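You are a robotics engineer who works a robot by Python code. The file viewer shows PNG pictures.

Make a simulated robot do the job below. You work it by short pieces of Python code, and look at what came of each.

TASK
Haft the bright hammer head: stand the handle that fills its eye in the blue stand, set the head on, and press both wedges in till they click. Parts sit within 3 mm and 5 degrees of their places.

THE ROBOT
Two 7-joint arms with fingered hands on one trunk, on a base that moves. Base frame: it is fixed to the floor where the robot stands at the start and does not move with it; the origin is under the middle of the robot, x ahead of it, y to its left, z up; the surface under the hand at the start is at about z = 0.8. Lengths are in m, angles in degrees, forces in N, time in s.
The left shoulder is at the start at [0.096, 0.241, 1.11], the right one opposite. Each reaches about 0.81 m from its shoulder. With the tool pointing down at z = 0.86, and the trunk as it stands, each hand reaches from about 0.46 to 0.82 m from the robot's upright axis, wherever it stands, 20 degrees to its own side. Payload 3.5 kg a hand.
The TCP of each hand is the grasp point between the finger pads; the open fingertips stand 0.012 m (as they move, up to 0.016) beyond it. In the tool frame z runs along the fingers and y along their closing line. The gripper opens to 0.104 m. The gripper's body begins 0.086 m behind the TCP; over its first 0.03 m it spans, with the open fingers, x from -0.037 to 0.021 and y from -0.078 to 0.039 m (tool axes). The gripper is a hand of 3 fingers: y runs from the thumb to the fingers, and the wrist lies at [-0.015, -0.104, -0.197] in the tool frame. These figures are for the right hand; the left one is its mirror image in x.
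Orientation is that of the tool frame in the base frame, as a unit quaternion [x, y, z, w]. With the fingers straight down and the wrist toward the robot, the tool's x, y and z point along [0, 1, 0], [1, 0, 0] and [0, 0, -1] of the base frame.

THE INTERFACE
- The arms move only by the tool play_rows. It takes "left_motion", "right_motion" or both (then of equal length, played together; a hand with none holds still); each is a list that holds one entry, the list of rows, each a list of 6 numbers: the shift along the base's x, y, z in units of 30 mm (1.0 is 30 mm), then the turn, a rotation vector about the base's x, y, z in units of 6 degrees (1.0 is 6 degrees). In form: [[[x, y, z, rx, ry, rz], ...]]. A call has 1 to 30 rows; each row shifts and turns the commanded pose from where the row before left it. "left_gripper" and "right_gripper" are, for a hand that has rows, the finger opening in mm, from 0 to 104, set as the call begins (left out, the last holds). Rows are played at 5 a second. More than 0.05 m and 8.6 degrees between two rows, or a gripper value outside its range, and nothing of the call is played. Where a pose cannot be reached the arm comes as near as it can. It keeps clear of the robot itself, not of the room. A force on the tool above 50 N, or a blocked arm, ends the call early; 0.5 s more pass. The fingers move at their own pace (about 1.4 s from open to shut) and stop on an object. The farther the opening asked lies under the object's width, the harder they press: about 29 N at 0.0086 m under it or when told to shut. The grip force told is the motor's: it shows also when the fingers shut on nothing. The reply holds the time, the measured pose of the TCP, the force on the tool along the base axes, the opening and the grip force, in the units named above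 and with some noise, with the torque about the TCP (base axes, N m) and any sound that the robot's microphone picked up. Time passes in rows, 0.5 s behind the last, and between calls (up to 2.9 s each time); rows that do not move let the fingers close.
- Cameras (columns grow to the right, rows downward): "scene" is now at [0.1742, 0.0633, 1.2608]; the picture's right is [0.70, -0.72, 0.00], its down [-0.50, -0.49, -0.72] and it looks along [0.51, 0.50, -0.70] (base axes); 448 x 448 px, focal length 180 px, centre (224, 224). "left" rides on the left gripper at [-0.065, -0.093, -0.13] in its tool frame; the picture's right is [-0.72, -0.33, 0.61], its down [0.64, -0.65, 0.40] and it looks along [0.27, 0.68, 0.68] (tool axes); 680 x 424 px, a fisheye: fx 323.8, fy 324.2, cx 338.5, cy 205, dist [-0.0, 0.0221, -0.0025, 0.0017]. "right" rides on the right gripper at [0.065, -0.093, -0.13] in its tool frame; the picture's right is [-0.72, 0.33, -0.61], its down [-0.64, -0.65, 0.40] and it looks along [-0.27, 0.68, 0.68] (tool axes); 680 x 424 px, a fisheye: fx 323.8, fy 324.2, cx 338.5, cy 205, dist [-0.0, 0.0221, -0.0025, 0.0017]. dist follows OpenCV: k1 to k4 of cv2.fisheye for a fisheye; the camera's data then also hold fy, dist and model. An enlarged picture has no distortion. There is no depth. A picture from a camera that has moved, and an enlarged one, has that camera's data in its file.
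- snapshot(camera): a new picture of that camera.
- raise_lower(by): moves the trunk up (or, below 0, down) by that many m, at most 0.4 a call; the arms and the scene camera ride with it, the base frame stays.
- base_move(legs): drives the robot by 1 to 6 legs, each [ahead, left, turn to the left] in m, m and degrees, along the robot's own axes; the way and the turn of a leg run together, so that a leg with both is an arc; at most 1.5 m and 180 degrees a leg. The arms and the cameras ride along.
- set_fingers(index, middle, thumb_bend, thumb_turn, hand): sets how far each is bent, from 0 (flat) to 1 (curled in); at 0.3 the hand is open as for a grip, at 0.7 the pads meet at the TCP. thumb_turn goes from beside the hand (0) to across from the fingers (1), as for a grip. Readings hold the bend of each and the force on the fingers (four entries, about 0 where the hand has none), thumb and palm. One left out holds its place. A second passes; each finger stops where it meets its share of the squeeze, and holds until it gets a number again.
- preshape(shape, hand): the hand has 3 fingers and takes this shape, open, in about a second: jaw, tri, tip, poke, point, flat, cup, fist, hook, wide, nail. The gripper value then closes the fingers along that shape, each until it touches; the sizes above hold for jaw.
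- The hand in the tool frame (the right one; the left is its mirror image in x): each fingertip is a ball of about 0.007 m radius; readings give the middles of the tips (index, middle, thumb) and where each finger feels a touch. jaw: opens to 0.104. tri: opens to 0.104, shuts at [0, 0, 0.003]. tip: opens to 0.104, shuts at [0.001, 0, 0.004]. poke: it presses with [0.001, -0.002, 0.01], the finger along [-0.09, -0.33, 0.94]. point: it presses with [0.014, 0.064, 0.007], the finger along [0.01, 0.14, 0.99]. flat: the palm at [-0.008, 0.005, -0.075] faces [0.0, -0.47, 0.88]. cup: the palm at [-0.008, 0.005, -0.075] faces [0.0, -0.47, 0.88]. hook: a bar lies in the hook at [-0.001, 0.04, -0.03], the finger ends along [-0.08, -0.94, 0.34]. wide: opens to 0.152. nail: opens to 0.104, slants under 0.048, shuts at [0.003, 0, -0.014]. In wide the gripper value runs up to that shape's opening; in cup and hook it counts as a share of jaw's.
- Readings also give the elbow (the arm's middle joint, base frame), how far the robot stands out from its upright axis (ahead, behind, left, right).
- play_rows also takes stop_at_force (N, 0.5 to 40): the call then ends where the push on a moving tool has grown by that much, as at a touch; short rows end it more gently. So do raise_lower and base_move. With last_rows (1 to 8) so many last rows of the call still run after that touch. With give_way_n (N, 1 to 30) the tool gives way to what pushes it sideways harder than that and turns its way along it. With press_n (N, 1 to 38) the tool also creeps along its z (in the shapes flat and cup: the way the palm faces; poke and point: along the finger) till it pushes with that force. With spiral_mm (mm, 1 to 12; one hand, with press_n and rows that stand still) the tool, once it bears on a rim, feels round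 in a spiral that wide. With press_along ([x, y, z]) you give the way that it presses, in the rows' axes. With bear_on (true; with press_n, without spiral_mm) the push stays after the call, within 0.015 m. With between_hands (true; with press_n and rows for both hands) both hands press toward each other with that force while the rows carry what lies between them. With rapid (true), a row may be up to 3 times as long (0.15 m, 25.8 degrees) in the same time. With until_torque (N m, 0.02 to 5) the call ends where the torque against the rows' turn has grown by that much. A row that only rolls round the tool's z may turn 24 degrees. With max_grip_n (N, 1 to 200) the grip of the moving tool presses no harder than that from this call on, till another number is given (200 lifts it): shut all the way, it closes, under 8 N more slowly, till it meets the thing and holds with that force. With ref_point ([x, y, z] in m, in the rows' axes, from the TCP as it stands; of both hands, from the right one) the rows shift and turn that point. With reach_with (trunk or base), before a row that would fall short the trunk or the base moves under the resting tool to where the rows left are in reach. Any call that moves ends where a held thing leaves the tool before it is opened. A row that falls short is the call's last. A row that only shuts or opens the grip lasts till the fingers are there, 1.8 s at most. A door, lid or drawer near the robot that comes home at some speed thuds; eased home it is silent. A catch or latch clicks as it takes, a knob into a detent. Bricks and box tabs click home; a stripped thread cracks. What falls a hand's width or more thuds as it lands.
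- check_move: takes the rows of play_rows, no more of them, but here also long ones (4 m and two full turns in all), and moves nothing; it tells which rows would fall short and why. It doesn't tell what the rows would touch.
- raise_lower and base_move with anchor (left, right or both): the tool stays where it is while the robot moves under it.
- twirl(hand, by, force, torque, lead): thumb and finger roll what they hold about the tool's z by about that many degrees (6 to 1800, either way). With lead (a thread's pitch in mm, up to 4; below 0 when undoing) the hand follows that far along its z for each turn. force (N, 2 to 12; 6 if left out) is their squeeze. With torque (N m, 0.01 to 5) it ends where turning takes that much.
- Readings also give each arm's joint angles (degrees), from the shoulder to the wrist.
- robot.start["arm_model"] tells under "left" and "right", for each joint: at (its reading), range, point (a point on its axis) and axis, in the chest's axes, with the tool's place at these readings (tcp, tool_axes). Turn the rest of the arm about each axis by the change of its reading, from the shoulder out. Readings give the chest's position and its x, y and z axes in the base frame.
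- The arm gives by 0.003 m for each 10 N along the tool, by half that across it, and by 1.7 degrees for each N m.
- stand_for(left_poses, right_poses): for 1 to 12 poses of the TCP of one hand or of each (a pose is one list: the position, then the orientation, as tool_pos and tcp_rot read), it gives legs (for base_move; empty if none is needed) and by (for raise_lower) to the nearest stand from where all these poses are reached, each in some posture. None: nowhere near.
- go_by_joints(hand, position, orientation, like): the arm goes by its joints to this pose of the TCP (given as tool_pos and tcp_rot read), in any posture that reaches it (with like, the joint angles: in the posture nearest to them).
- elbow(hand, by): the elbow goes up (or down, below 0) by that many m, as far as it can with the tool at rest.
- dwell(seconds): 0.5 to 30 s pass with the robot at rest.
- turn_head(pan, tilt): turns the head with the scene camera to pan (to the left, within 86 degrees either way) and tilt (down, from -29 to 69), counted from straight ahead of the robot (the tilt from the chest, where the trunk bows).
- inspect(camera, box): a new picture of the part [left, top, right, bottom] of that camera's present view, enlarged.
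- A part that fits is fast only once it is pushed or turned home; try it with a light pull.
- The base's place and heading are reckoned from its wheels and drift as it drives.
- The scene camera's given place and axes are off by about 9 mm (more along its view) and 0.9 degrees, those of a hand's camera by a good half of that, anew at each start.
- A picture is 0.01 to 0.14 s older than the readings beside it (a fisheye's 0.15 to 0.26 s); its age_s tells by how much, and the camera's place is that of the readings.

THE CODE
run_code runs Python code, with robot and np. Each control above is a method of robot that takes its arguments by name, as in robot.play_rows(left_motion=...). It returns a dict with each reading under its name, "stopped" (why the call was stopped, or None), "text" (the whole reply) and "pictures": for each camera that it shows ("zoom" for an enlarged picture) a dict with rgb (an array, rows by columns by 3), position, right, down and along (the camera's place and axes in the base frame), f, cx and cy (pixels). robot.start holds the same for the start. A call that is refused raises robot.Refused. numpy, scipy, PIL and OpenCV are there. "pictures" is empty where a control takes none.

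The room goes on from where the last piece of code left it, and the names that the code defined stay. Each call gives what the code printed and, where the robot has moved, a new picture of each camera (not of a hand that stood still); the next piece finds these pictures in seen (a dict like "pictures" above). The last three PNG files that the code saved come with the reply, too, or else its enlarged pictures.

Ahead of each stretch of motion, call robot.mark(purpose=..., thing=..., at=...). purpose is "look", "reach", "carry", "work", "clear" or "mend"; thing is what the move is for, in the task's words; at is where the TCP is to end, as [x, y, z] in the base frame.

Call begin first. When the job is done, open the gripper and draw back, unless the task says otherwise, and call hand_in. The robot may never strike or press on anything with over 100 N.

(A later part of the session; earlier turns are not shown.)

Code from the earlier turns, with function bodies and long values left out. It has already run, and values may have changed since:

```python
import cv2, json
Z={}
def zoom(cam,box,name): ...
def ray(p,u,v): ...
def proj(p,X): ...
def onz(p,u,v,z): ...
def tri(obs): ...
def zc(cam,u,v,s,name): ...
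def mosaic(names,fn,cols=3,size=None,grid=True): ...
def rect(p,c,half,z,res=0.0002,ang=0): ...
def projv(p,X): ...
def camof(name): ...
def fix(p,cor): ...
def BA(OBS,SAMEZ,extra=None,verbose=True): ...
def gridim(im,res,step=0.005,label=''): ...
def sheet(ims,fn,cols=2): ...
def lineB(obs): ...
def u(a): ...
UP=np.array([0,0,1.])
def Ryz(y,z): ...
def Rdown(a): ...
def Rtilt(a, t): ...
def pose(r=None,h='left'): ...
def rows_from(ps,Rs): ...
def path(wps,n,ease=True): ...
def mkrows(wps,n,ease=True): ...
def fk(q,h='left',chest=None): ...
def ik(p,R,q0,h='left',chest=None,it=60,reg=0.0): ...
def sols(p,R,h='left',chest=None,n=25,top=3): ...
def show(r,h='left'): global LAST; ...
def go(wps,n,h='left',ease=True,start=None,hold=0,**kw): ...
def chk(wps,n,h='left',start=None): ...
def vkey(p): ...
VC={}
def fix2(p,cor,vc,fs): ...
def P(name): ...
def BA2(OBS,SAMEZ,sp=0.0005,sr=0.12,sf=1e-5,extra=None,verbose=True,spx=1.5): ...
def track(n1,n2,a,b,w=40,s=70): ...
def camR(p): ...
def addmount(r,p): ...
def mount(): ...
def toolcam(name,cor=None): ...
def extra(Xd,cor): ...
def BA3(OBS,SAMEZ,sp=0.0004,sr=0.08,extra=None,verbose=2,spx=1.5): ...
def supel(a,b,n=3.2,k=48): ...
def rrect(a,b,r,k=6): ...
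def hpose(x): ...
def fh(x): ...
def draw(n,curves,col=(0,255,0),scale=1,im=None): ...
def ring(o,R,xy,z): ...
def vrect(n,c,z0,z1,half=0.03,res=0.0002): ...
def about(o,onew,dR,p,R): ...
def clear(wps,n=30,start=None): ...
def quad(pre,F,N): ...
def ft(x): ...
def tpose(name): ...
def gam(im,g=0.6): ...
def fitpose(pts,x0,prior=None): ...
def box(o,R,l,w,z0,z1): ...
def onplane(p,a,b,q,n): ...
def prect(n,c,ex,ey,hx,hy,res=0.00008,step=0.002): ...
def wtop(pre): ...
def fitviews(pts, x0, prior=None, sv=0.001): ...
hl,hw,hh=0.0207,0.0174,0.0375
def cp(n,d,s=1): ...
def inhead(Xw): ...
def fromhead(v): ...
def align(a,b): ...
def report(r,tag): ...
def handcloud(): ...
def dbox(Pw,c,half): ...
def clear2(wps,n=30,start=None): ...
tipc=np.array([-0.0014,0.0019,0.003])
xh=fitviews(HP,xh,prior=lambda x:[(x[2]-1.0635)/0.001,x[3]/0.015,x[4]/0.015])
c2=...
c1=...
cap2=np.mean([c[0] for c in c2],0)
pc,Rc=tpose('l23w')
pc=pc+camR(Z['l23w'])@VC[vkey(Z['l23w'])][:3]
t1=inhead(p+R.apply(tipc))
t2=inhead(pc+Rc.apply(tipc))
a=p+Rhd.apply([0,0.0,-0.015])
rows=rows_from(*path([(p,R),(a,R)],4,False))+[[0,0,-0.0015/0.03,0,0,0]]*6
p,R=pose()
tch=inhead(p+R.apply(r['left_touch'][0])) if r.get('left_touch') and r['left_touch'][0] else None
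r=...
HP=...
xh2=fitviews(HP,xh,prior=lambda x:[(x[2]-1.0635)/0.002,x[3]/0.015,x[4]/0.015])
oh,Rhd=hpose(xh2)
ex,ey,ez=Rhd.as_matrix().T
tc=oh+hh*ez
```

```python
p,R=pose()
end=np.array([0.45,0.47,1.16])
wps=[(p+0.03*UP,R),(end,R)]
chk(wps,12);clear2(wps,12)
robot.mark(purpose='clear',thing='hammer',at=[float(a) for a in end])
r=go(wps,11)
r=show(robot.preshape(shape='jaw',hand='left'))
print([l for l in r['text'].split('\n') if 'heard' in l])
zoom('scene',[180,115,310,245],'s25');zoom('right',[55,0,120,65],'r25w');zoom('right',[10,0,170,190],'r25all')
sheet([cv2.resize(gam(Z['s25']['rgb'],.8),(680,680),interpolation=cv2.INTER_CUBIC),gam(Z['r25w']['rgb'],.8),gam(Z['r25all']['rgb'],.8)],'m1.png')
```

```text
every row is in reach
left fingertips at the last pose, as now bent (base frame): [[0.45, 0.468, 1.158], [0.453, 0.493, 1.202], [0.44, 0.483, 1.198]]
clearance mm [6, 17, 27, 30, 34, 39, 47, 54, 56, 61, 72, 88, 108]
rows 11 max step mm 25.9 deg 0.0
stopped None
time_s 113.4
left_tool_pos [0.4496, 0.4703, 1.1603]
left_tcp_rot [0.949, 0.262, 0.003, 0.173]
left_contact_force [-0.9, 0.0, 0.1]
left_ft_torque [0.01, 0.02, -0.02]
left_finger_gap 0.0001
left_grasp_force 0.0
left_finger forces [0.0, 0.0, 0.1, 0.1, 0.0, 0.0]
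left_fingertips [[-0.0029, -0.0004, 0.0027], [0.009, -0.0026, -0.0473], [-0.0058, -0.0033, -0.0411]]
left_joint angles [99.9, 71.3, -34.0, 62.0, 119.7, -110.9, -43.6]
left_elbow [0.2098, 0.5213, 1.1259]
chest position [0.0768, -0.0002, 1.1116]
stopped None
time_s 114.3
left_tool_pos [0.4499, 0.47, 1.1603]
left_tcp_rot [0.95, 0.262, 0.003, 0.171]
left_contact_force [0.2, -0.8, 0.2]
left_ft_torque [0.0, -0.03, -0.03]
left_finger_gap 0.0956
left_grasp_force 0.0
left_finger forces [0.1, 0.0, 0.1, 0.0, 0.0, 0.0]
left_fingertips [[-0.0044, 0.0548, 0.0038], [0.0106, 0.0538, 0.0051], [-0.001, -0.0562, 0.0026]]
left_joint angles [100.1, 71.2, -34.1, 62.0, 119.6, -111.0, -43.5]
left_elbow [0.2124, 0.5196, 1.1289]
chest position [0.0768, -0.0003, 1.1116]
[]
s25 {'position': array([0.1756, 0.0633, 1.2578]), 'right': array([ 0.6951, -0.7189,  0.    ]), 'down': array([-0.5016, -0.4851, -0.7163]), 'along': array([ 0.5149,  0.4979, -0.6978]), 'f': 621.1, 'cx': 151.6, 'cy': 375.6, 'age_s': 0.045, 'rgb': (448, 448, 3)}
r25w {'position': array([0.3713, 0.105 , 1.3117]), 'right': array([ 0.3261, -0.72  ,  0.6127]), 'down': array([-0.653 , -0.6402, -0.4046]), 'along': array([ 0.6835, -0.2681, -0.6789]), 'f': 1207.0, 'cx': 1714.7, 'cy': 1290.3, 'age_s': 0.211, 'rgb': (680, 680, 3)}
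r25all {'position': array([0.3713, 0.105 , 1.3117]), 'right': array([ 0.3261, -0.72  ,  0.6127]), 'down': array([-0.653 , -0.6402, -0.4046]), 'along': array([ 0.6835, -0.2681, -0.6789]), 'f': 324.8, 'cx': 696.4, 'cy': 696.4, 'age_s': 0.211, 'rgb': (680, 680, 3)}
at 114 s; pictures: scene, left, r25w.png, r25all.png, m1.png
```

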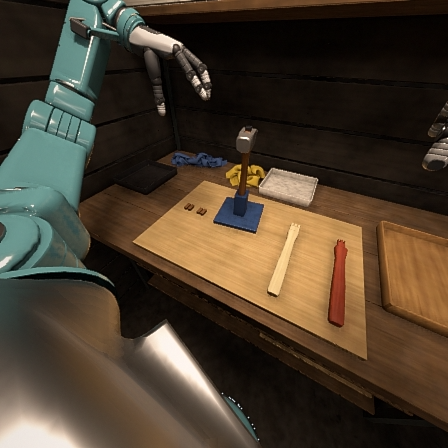

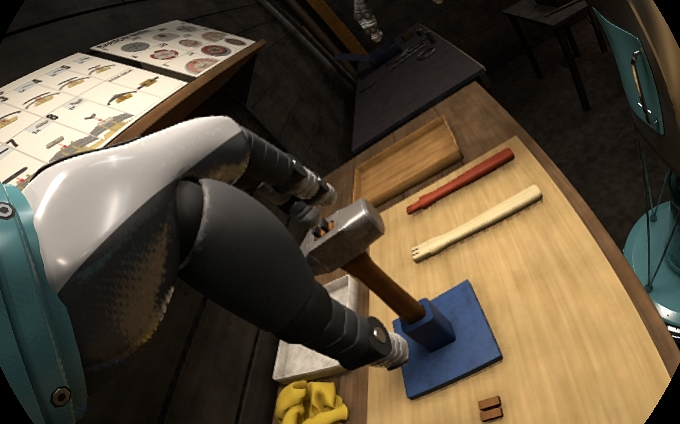

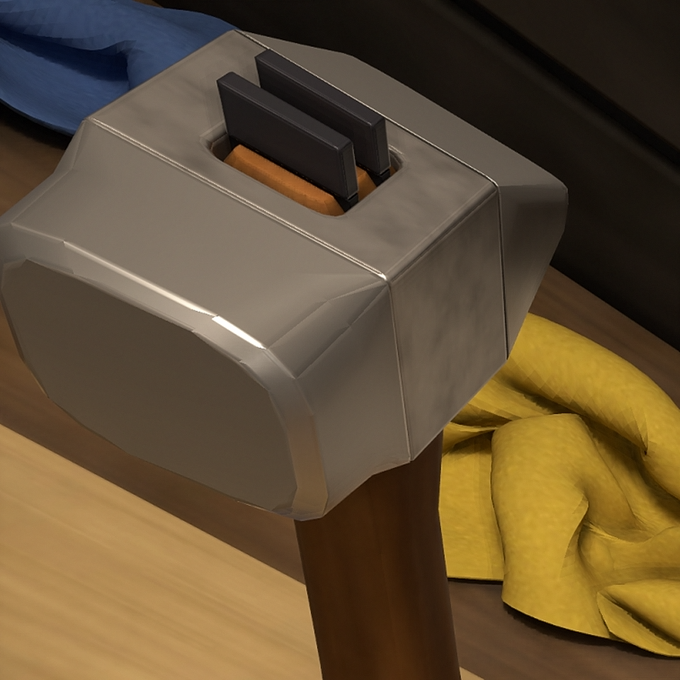

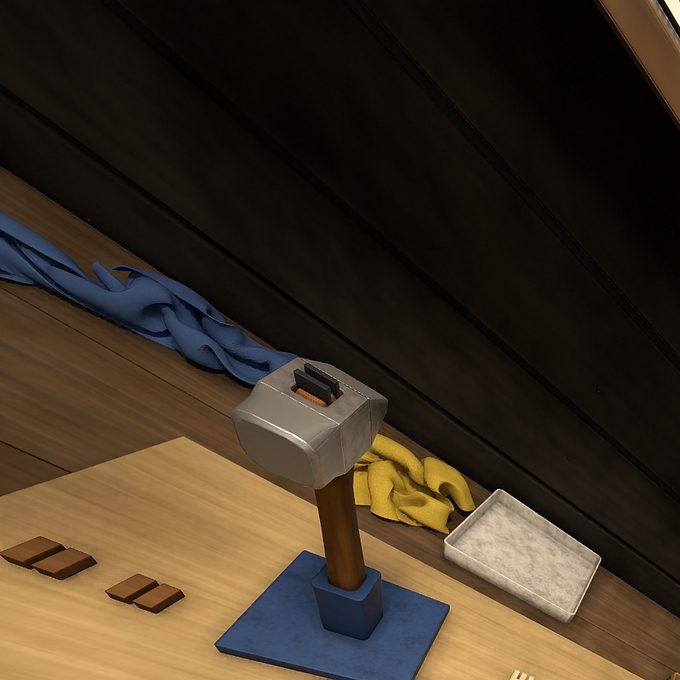

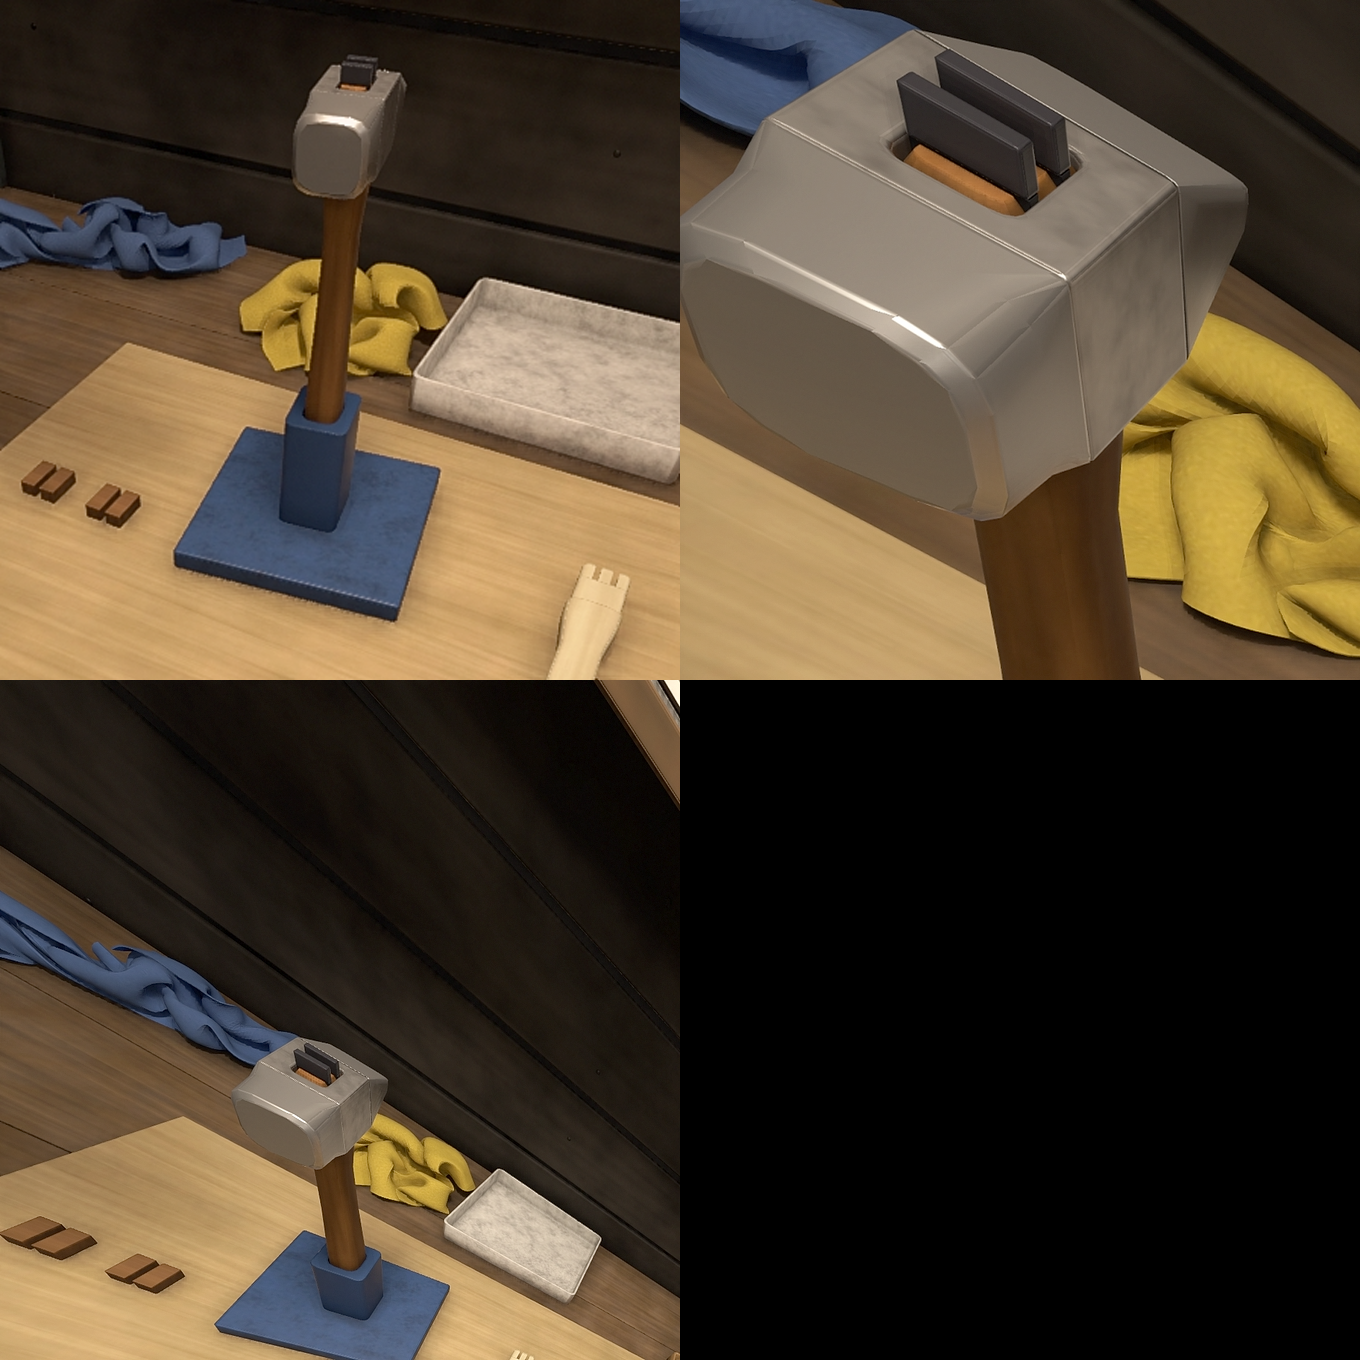

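Request:
hand_in()

```text
Handed in.
```

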